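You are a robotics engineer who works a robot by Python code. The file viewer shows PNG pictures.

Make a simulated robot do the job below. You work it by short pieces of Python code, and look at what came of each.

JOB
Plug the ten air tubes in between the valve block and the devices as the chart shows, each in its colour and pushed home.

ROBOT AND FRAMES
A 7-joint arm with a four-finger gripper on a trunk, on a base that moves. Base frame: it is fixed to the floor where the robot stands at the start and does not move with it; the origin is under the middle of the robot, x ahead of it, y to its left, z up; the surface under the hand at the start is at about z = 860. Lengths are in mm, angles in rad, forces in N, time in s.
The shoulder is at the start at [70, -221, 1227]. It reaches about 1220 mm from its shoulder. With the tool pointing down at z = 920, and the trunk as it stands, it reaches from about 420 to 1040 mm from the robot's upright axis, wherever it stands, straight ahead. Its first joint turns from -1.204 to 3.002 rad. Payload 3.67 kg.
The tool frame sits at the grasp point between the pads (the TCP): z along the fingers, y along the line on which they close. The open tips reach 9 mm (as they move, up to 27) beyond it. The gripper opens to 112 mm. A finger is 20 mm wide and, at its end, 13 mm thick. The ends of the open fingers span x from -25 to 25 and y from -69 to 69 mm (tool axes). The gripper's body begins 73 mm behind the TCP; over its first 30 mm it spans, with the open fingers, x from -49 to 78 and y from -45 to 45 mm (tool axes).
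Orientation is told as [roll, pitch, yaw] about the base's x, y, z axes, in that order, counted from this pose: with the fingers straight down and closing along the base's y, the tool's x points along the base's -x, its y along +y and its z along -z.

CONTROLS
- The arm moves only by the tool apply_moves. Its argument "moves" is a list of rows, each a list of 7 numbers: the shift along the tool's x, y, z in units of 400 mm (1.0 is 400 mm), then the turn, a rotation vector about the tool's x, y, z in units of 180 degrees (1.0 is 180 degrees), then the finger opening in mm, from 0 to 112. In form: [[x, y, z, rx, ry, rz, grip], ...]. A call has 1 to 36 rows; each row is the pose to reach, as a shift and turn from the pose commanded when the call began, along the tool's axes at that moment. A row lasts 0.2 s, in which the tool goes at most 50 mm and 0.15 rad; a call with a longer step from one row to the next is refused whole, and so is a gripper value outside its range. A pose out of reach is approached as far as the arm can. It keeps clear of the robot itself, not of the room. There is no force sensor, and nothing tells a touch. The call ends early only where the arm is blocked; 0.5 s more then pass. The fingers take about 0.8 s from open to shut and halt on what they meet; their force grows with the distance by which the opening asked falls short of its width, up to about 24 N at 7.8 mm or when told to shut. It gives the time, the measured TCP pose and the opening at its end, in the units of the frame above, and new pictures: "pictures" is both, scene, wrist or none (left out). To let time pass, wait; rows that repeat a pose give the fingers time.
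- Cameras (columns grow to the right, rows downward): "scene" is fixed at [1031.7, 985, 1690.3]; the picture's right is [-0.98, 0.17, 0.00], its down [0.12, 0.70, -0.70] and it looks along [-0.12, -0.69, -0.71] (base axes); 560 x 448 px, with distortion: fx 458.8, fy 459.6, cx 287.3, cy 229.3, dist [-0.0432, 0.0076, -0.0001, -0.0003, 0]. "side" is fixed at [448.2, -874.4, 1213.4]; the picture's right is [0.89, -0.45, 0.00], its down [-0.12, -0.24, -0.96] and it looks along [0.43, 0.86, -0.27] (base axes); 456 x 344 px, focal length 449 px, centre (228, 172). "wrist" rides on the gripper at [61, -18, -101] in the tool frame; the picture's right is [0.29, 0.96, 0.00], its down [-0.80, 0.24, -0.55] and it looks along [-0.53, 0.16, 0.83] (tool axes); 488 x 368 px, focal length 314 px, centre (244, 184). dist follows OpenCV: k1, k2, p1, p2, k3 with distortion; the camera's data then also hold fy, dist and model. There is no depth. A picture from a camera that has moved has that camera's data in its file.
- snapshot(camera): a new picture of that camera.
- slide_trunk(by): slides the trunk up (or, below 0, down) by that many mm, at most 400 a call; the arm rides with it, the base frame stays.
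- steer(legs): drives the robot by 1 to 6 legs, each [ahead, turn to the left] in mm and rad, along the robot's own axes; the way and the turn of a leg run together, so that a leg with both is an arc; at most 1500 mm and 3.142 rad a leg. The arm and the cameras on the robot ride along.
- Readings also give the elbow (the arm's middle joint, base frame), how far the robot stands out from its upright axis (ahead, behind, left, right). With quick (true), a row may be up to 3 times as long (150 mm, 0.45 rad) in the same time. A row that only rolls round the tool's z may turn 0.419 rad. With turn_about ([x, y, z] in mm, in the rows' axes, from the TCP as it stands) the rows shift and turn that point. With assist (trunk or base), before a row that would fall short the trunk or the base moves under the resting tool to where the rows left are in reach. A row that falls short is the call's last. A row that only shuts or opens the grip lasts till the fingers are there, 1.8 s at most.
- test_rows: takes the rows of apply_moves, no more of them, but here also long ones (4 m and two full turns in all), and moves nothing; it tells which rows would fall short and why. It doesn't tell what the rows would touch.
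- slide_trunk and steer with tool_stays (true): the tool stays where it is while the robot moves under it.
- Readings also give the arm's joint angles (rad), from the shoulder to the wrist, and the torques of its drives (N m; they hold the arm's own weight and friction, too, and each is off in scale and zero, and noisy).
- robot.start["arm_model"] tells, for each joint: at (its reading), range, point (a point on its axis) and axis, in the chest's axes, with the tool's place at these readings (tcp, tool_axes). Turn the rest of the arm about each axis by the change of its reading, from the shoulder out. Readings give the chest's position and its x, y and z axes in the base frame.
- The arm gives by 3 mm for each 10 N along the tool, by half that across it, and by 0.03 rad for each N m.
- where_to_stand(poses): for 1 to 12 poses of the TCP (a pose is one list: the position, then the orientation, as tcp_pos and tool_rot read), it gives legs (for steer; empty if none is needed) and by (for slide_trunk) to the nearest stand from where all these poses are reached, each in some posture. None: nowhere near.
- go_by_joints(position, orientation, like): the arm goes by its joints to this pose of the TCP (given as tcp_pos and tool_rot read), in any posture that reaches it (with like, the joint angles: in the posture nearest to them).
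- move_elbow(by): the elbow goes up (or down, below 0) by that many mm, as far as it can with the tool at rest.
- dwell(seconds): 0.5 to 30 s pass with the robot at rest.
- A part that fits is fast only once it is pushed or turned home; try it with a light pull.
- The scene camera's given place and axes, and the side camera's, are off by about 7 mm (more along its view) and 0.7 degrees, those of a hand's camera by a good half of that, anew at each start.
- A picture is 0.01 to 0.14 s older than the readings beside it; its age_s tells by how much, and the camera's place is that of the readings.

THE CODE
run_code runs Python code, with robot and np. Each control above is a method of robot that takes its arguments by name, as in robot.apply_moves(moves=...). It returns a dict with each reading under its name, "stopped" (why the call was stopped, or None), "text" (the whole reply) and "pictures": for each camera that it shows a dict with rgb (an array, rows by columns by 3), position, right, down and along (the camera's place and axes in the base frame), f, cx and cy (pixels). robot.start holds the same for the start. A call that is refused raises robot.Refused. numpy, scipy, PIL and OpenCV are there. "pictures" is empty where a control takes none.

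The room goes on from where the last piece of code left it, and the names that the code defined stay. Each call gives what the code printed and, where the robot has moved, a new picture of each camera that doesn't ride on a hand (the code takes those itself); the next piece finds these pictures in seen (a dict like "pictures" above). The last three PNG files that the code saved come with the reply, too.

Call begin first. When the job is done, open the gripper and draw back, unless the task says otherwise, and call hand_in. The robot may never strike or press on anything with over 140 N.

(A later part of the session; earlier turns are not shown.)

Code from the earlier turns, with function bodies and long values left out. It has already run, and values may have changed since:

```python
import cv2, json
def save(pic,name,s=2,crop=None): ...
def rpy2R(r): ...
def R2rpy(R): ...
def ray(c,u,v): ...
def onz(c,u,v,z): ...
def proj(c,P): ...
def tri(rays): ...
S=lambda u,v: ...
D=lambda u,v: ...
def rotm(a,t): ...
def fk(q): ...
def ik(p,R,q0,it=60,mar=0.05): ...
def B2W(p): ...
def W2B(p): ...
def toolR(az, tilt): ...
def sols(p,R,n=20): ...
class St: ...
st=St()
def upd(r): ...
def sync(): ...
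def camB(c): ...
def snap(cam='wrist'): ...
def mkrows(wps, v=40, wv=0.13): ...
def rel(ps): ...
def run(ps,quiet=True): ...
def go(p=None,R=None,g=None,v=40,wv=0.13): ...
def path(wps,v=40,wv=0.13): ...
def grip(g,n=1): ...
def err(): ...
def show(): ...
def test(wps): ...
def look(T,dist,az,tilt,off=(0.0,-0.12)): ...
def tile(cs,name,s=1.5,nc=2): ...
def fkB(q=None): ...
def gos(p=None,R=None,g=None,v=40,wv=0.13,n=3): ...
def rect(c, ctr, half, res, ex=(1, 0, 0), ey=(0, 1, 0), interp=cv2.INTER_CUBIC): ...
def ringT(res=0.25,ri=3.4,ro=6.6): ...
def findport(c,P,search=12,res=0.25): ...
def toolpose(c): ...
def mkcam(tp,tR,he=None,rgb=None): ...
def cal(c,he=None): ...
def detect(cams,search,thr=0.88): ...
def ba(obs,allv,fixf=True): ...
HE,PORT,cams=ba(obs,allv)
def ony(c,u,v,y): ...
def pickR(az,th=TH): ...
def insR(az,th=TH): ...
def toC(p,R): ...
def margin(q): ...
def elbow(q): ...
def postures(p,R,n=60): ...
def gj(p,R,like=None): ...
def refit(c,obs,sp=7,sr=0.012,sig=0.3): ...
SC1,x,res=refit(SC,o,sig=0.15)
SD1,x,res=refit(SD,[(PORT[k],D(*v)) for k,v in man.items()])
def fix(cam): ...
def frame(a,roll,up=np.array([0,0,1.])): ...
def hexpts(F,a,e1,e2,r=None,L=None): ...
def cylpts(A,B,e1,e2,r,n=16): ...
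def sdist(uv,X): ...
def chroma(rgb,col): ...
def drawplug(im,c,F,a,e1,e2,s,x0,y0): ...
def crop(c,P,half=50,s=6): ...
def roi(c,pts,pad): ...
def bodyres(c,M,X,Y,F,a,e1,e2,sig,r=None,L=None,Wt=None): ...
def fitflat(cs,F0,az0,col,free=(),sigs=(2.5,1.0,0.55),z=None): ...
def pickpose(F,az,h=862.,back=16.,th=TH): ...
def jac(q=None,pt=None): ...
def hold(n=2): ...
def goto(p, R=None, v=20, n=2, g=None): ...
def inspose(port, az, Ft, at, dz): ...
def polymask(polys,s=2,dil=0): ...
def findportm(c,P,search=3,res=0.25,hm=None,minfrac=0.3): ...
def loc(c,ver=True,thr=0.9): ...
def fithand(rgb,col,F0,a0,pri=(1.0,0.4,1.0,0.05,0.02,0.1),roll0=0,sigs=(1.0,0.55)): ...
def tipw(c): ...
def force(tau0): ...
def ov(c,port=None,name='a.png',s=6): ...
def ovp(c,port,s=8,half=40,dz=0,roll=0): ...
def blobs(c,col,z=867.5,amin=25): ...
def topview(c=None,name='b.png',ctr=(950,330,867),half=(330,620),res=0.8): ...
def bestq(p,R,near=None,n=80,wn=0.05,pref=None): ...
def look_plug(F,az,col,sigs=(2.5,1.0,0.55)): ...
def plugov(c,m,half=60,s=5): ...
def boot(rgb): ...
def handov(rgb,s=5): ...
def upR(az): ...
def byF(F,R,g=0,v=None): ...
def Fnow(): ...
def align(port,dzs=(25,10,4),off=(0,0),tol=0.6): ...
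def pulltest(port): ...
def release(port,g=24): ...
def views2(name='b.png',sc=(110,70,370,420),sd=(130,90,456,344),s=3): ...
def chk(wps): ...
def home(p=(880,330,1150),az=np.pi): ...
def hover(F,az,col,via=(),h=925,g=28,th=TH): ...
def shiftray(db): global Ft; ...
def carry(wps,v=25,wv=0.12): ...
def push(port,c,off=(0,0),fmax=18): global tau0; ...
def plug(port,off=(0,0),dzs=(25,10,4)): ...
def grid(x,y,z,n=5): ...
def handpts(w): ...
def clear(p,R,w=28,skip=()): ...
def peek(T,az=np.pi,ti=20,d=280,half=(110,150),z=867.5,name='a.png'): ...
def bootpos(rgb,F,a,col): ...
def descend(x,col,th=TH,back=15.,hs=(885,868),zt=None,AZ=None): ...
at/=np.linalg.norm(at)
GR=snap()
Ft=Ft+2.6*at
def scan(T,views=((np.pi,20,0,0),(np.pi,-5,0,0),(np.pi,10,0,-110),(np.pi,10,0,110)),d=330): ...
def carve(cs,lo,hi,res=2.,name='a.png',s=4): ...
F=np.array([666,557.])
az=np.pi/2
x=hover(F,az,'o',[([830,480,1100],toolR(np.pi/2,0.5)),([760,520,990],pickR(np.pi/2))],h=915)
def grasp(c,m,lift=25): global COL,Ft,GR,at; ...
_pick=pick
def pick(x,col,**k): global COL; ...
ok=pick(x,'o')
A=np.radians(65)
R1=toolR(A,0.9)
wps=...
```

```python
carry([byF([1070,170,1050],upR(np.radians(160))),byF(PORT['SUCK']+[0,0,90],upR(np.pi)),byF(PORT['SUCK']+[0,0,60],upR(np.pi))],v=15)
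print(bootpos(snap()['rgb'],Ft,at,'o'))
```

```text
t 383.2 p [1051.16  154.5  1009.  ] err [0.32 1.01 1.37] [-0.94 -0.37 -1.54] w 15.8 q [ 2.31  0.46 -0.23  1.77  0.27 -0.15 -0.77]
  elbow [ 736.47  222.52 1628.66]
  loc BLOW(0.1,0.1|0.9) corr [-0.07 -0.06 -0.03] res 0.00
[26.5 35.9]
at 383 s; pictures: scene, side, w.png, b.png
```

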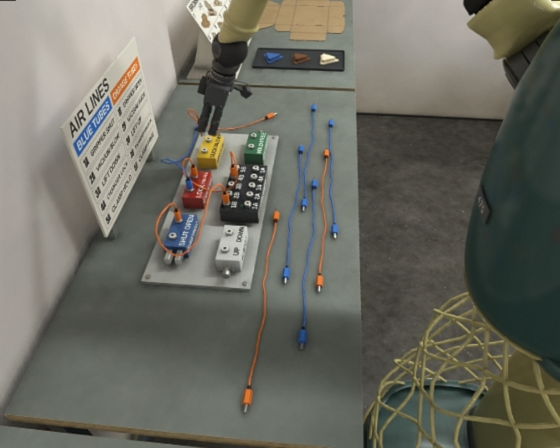

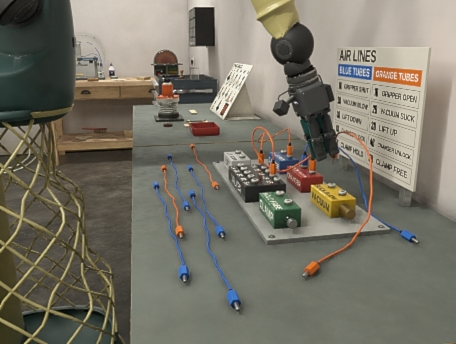

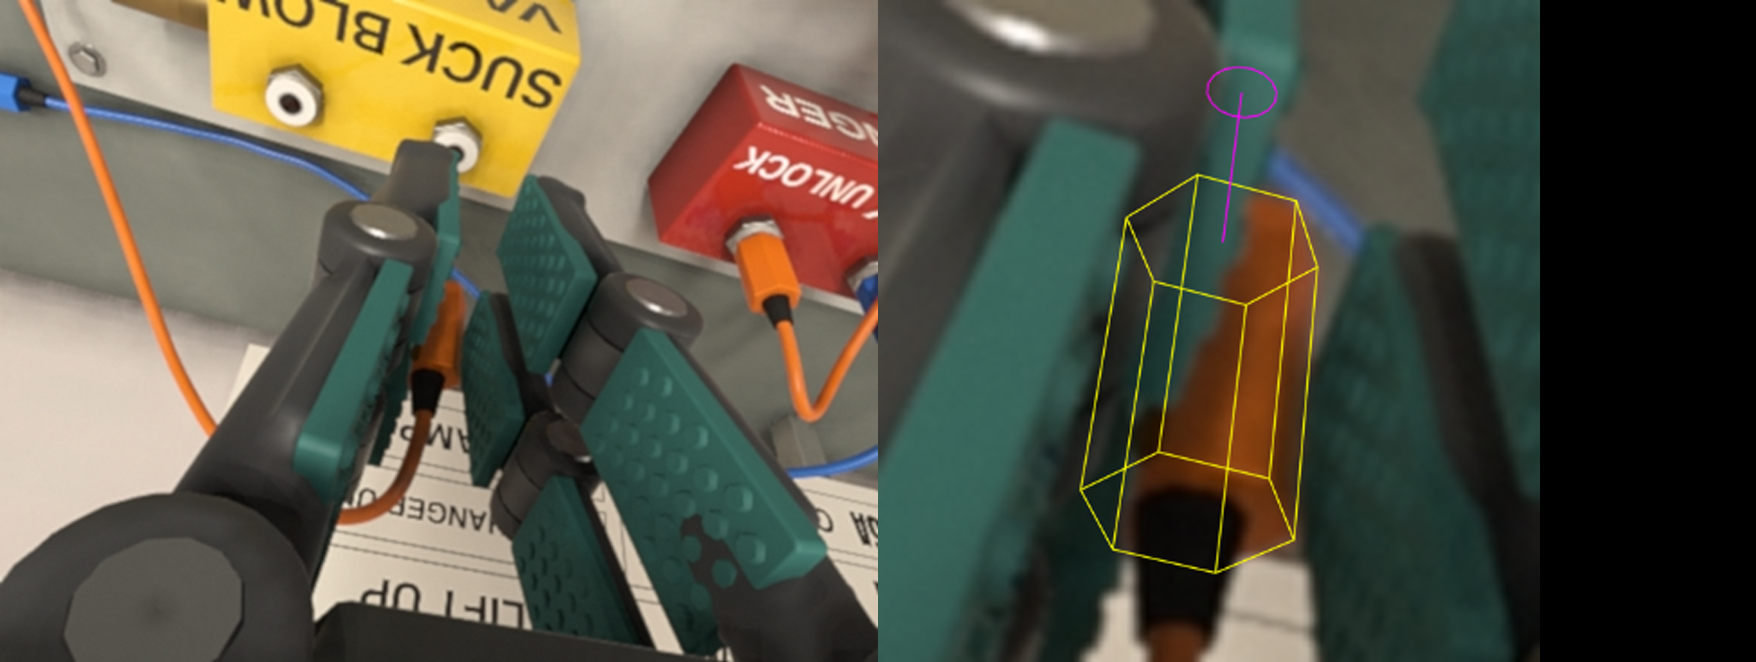

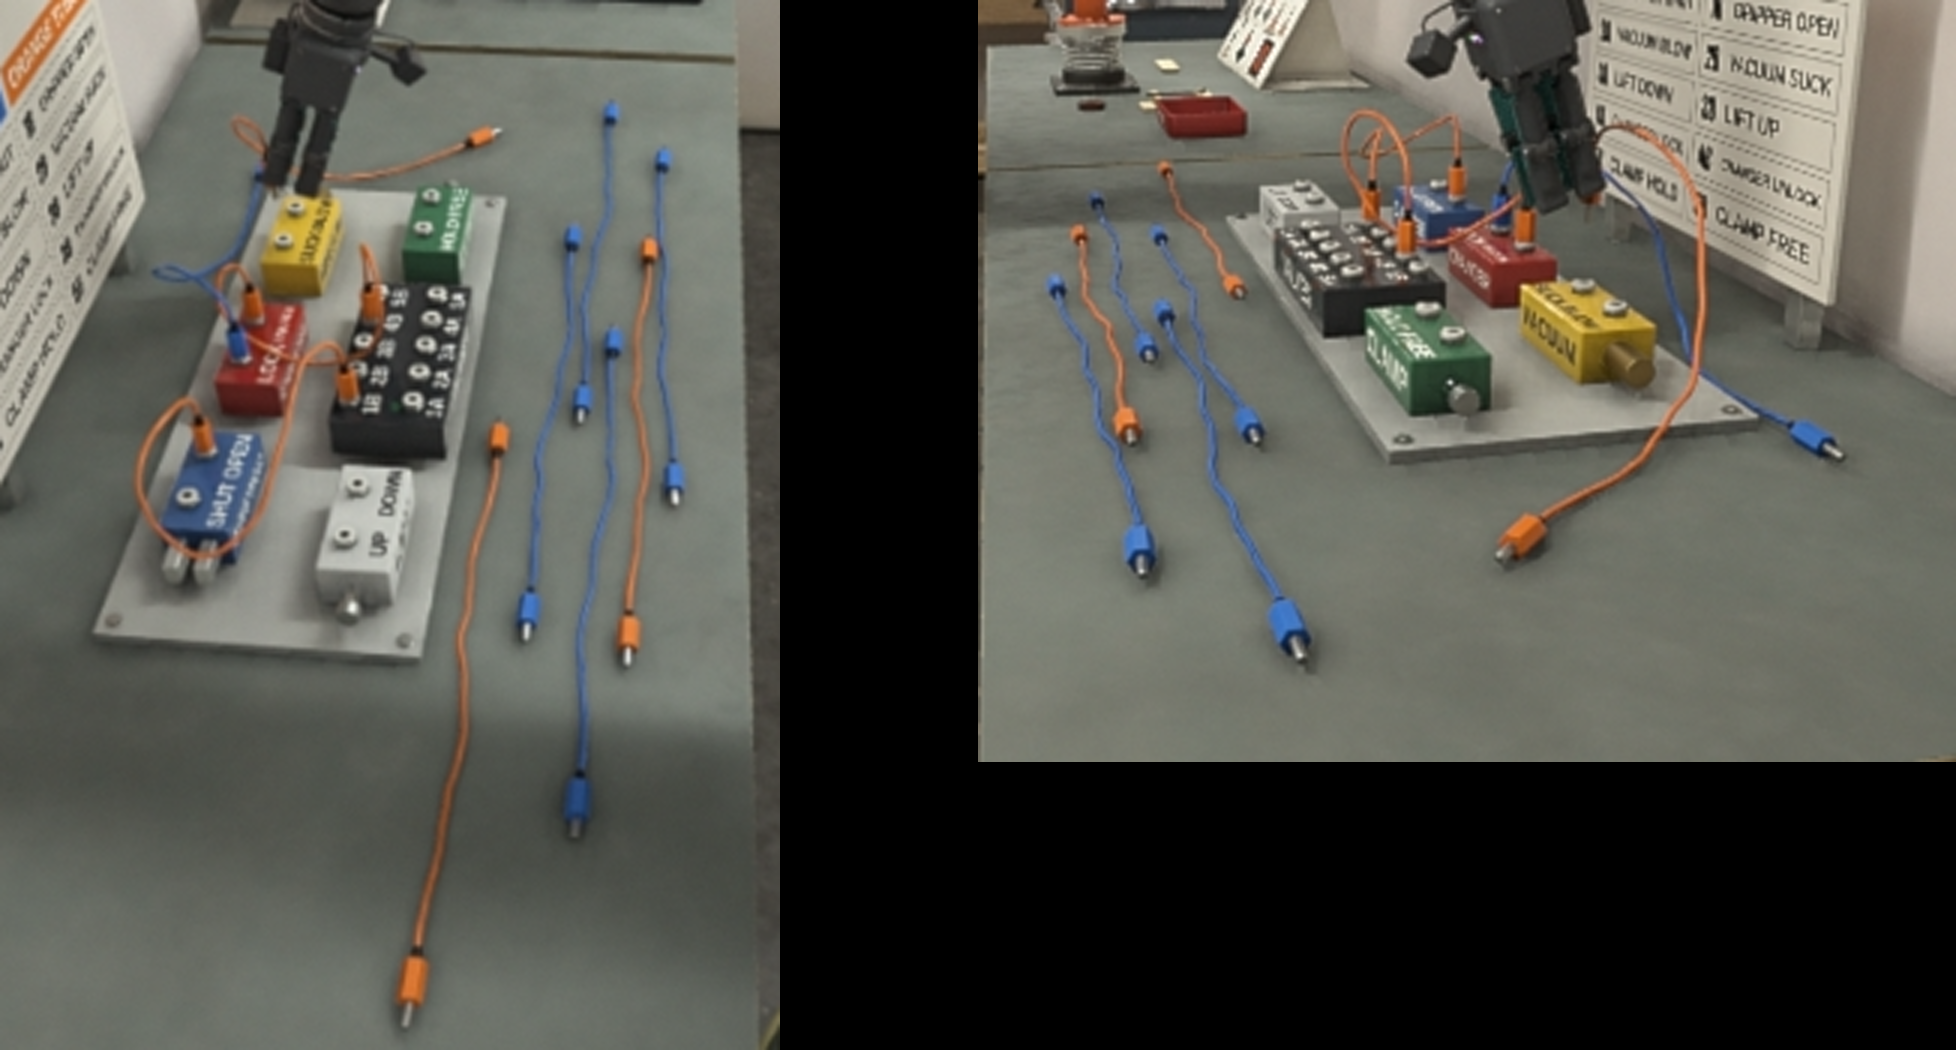

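```python
ok=plug('SUCK');print(ok)
if ok:
    go(st.P+[-20,0,40],v=15);go(st.P+[-10,0,70],v=25);c=peek((940,-110),name='w.png',half=(130,170),d=300);views2()
```

```text
aligned [0.53 0.19 4.64] ports seen 1 axis [ 0. -0. -1.]
  push 2.4:-1 -0.2:0 -1.6:-1 -4.1:0 -5.5:1 -7.0:3 -8.9:3 -10.4:2 -10.9:5 -11.8:7 -12.9:7 -13.2:9 -16.5:8 -17.4:8 -17.5:11 -17.8:13 end [  1.07  -0.1  -17.85] [ 1.44 -2.4  12.54]
  pull -18.1:8 -17.5:3 -18.0:1 -17.7:1 -17.9:-3 -17.6:-4 -17.4:-8 end [  0.08   0.01 -17.37] HOLDS
True
[ 933.02 -131.24 1047.66]
at 409 s; pictures: scene, side, a.png, w.png, b.png
```

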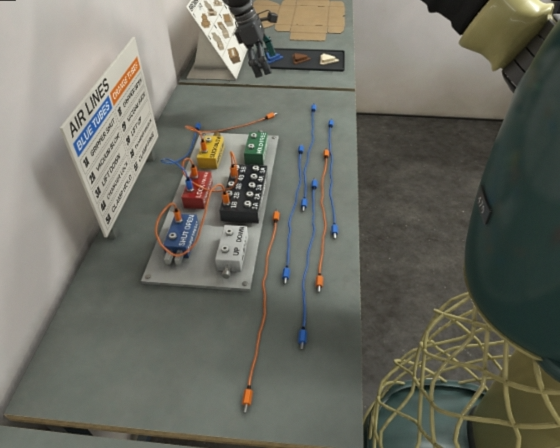

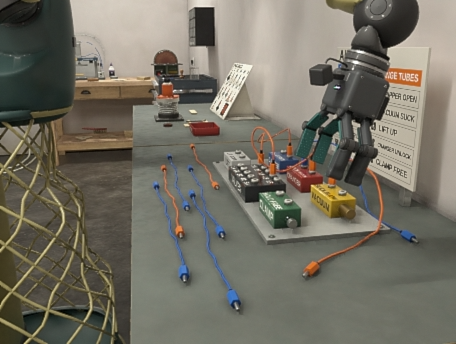

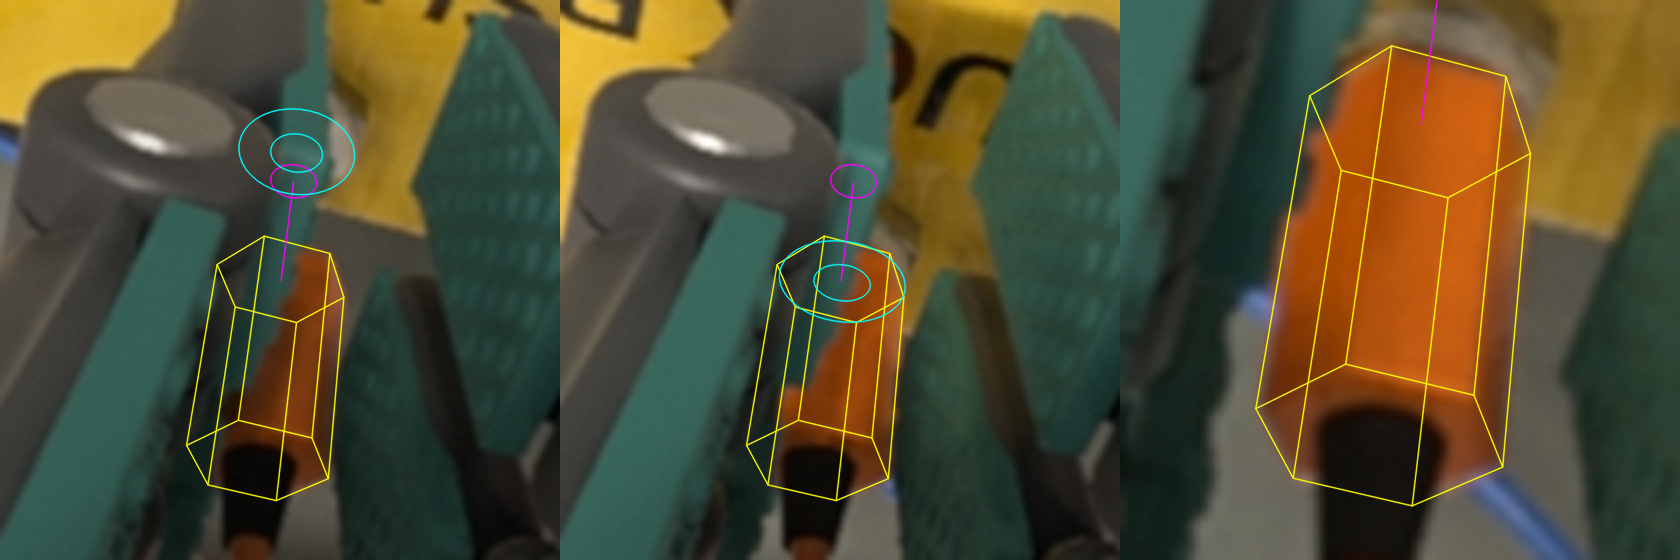

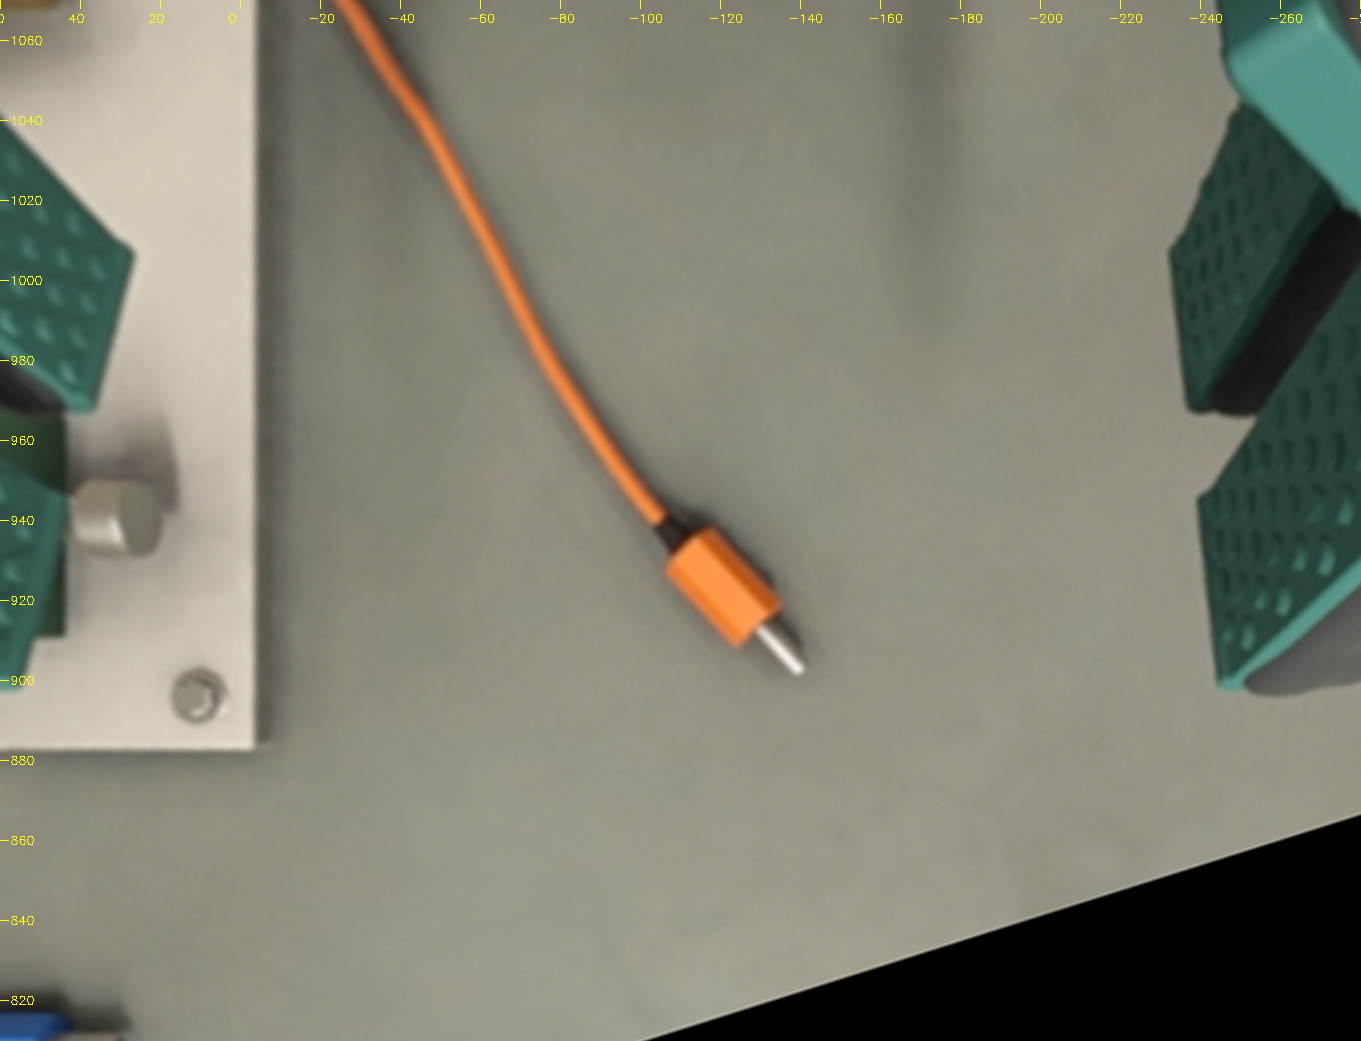

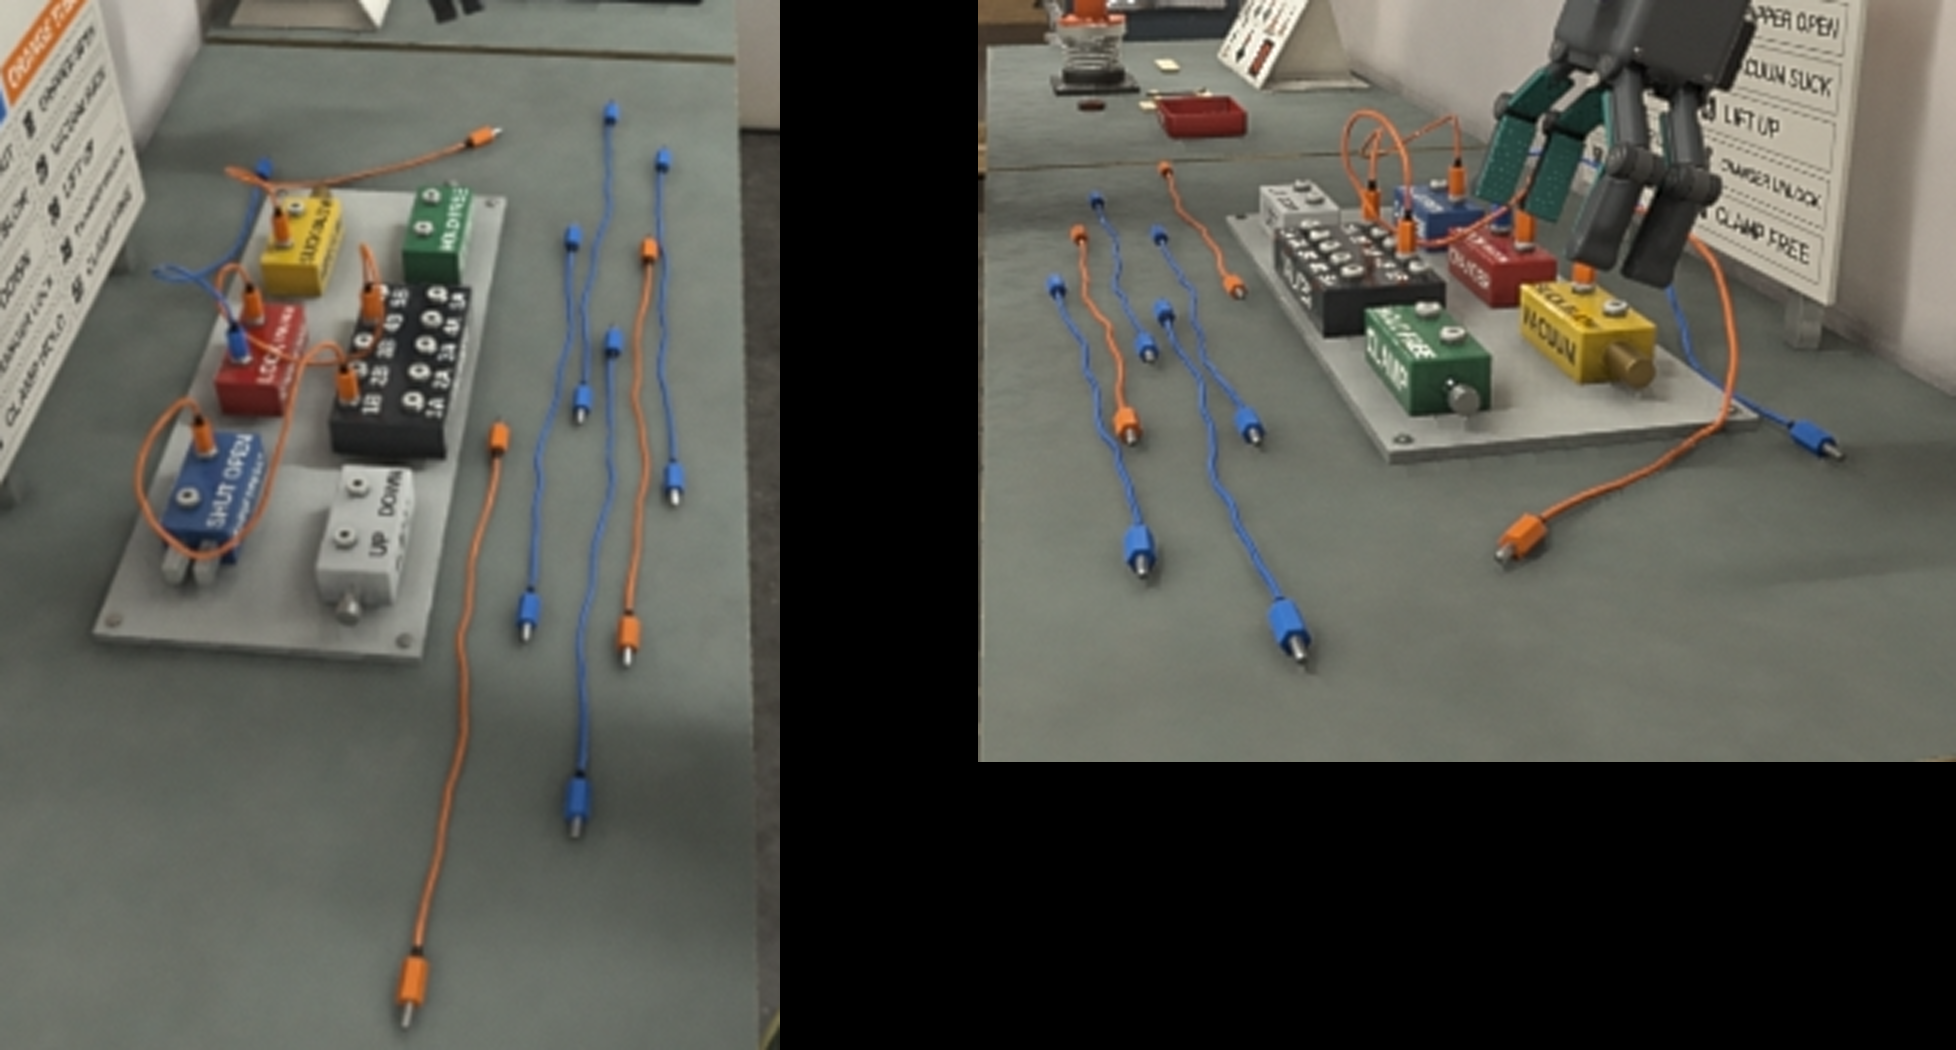

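```python
x,m,e=fitflat([c],(914,-129),np.radians(-135),'o');print(x[:3],e)
print(clear(*pickpose(x[:2],x[2],862.5,15)))
x=hover(x[:2],x[2],'o',[([920,-120,1080],toolR(x[2],0.6))],h=930,g=30)
```

```text
[ 914.1  -129.51   -2.4 ] 0.0995093031914888
[('plate', 17.2), ('vacn', 22.4), ('vac', 23.4)]
t 413.0 p [ 933.27 -110.56  961.  ] err [-2.47 -1.05 -0.87] [-0.51 -1.46 -1.38] w 29.6 q [ 1.6   0.17 -0.75  1.11 -0.36 -1.16 -0.94]
  elbow [ 878.97  349.31 1332.22]
  hover fit [ 915.88 -128.24   -2.39] e 0.23
at 413 s; pictures: scene, side, w.png
```

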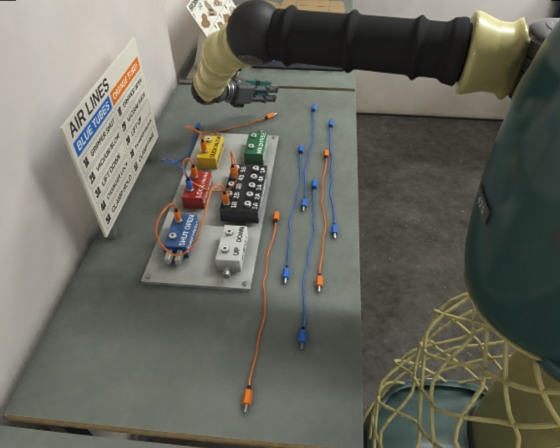

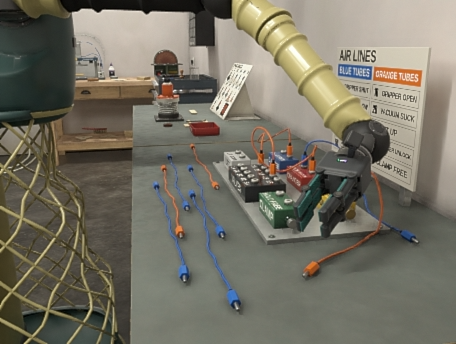

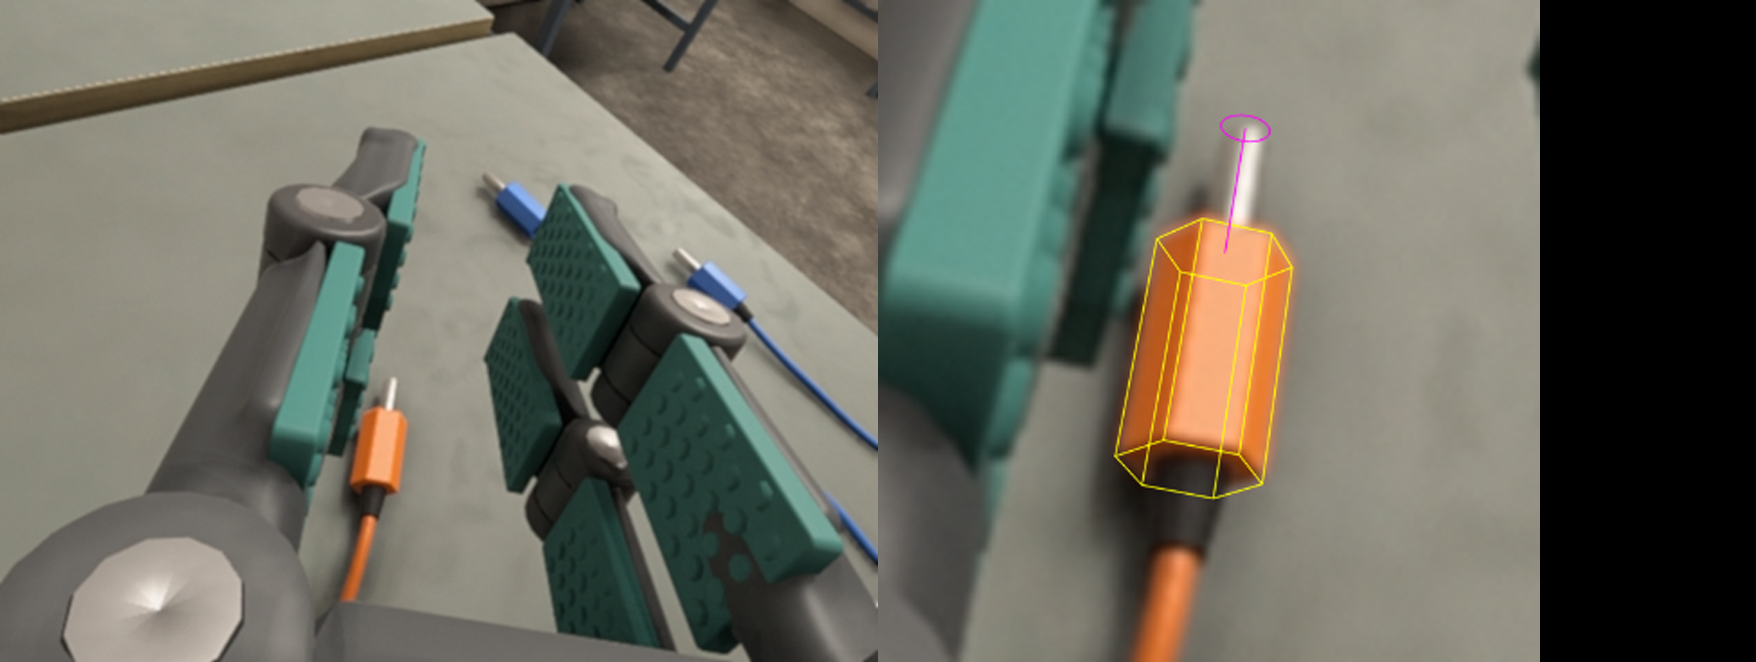

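```python
def chroma(rgb,col):
    f=rgb.astype(np.float32);s=f.sum(2)+30
    if col=='o': return np.clip(np.maximum(((f[...,0]-f[...,2])/s-0.08)/0.30,(f[...,0]-f[...,2]-25)/115),0,1)
    return np.clip((np.minimum(f[...,2]-f[...,0],1.6*(f[...,2]-f[...,1]))/s-0.02)/0.22,0,1)
ok=pick(x,'o')
if ok: carry([byF([930,-90,990],st.Q),byF([940,30,1050],upR(np.radians(-150))),byF([910,200,1060],upR(np.pi)),byF([885,333,1020],upR(np.pi))],v=20)
```

```text
clearance [('plate', 16.3), ('vac', 21.5), ('vacn', 25.6)]
  h 885 [ 914.51 -129.1    -2.4 ] e 0.10 in tool [-34.95   0.42  47.52]
  h 868 [ 914.63 -129.14   -2.4 ] e 0.07 in tool [-20.75  -0.19  38.68]
  low K 862.1/862.2 [ 914.94 -128.93   -2.4 ] e 0.07 in tool [-14.77   0.4   37.2 ] dt [-0.01 -0.03]
  Ft [-14.77   0.    37.2 ] [ 0.34 -0.    0.94] width 15.9 boot before/after [25.7 35.7] [26.2 35.9]
t 427.8 p [ 858.76  332.37 1048.  ] err [ 0.39 -0.63 -1.87] [0.94 0.16 3.14] w 15.9 q [ 2.54  0.39 -0.15  2.38  0.4   0.26 -0.79]
  elbow [ 670.03  260.37 1718.92]
  loc DOWN(-1.0,-2.0|0.5) UP(-1.1,-2.4|1.0) 5A(-0.9,-0.7|1.0) 5B(-1.1,-0.7|1.0) 4A(-0.9,-0.9|1.0) 3A(-0.9,-1.1|1.0) 1A(-0.8,-1.6|0.6) corr [0.12 1.15 1.01] res 0.15
at 428 s; pictures: scene, side, a.png, w.png, b.png
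```

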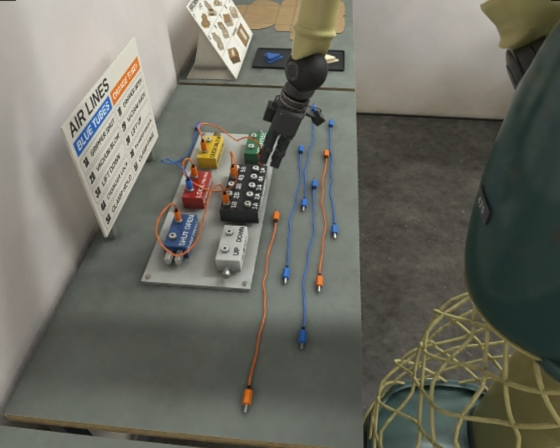

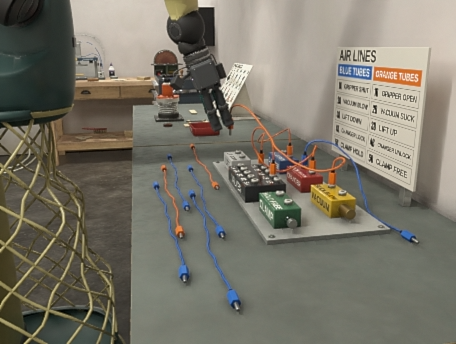

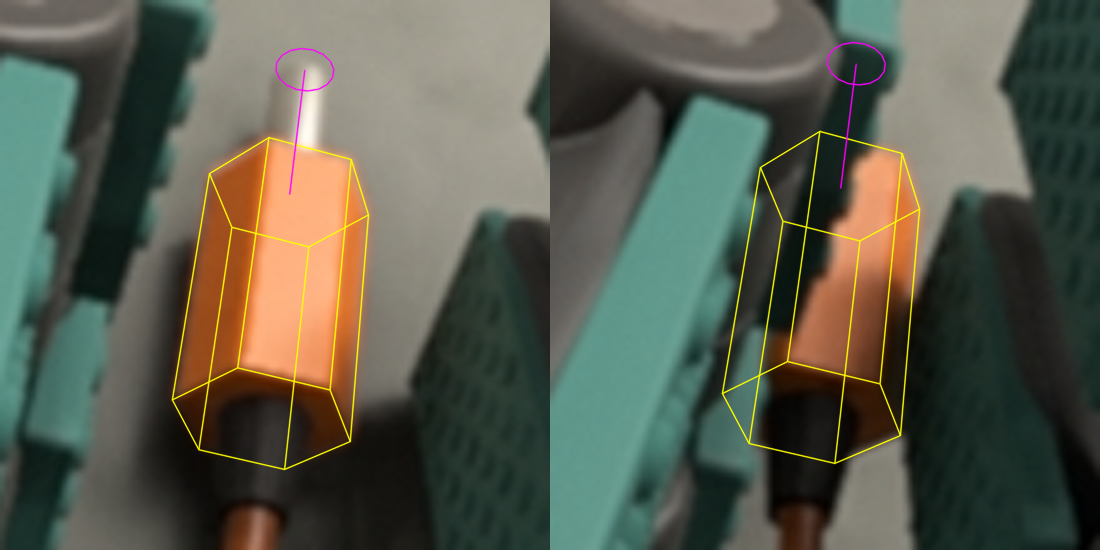

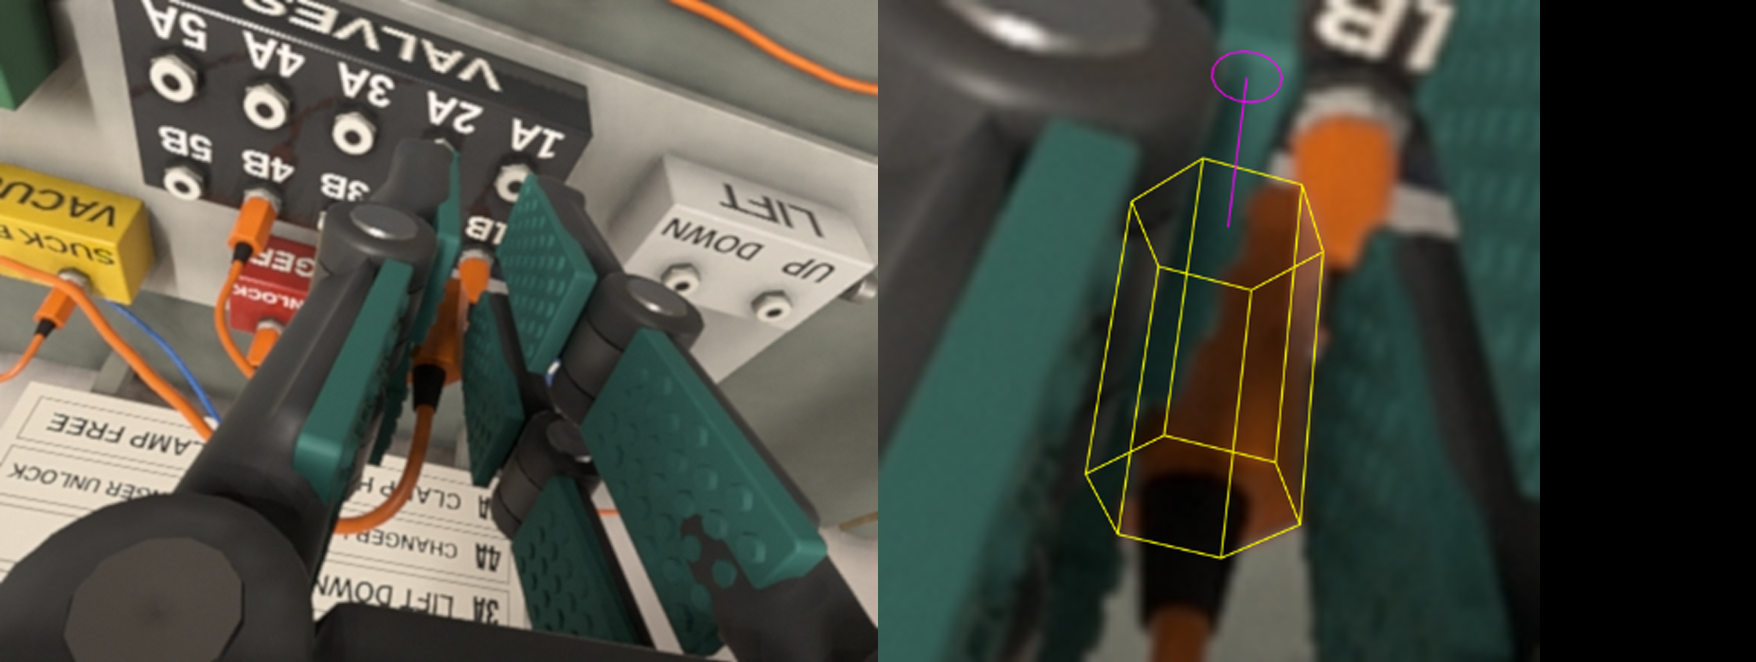

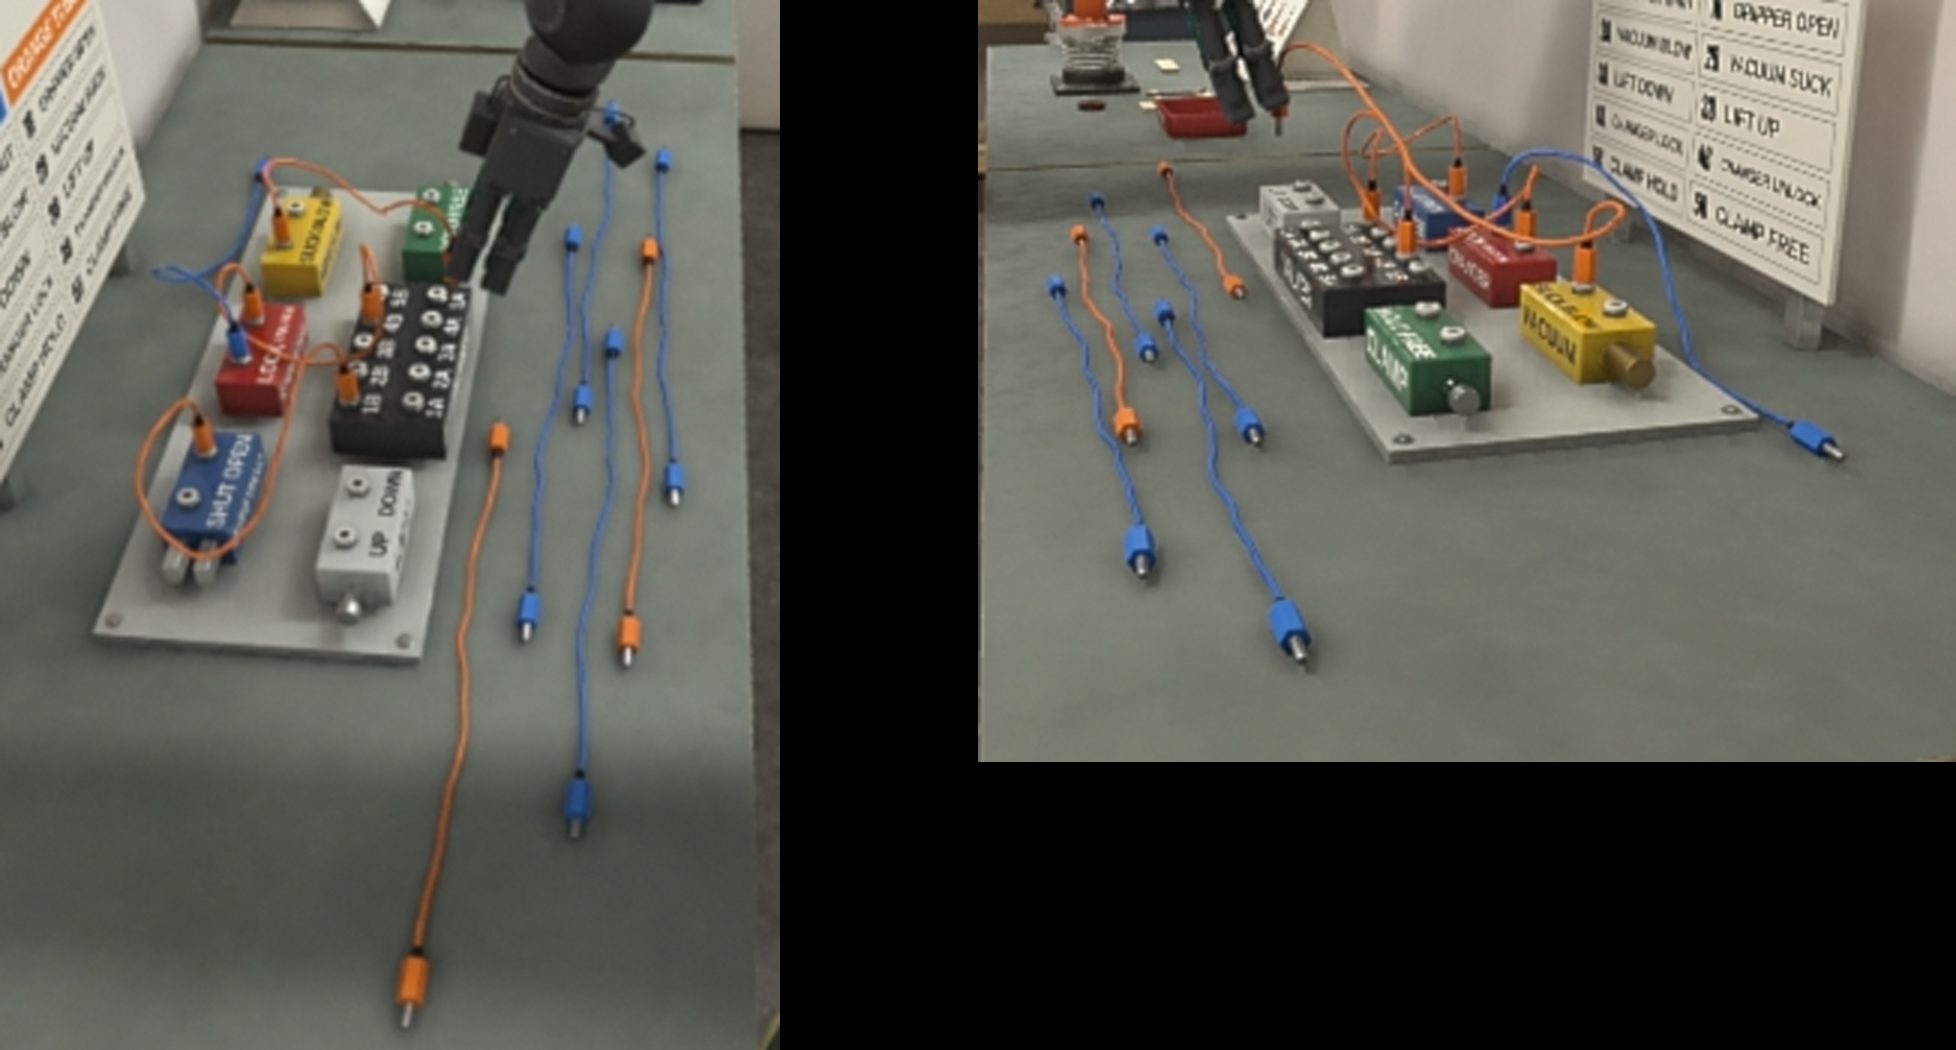

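```python
def sweep(port,d0=(-50,0),dz=5,R=None):
    R=st.Q if R is None else R
    T=PORT[port]+[0,0,dz];S0=T+np.r_[d0,0]
    c,o=loc(snap(),False);gos(st.P+S0+[0,0,40]-tipw(c),v=15,n=1)
    c,o=loc(snap(),False);gos(st.P+S0-tipw(c),v=8,n=2);t0=st.tau.copy();cs=[]
    for f in(0.5,0.85,1.0):
        c,o=loc(snap(),False);cs.append(c)
        gos(st.P+S0+f*(T-S0)-tipw(c),v=5,n=1)
    c,o=loc(snap(),False);print('  swept',tipw(c)-PORT[port],'force',force(t0),'boot',bootpos(c['rgb'],Ft,at,COL),GR['boot'])
    tile([cs[0],cs[1],c,cv2.resize(ov(c,port,None,4),(368,368))],'w.png',1.7,2);views2(sc=(150,110,300,290),sd=(200,100,380,250),s=5.5)
sweep('2B')
```

```text
swept [ 0.02 -1.5   4.23] force [-1.37 -0.32 -0.96] boot [26.5 36.1] [26.2 35.9]
at 435 s; pictures: scene, side, w.png, b.png
```

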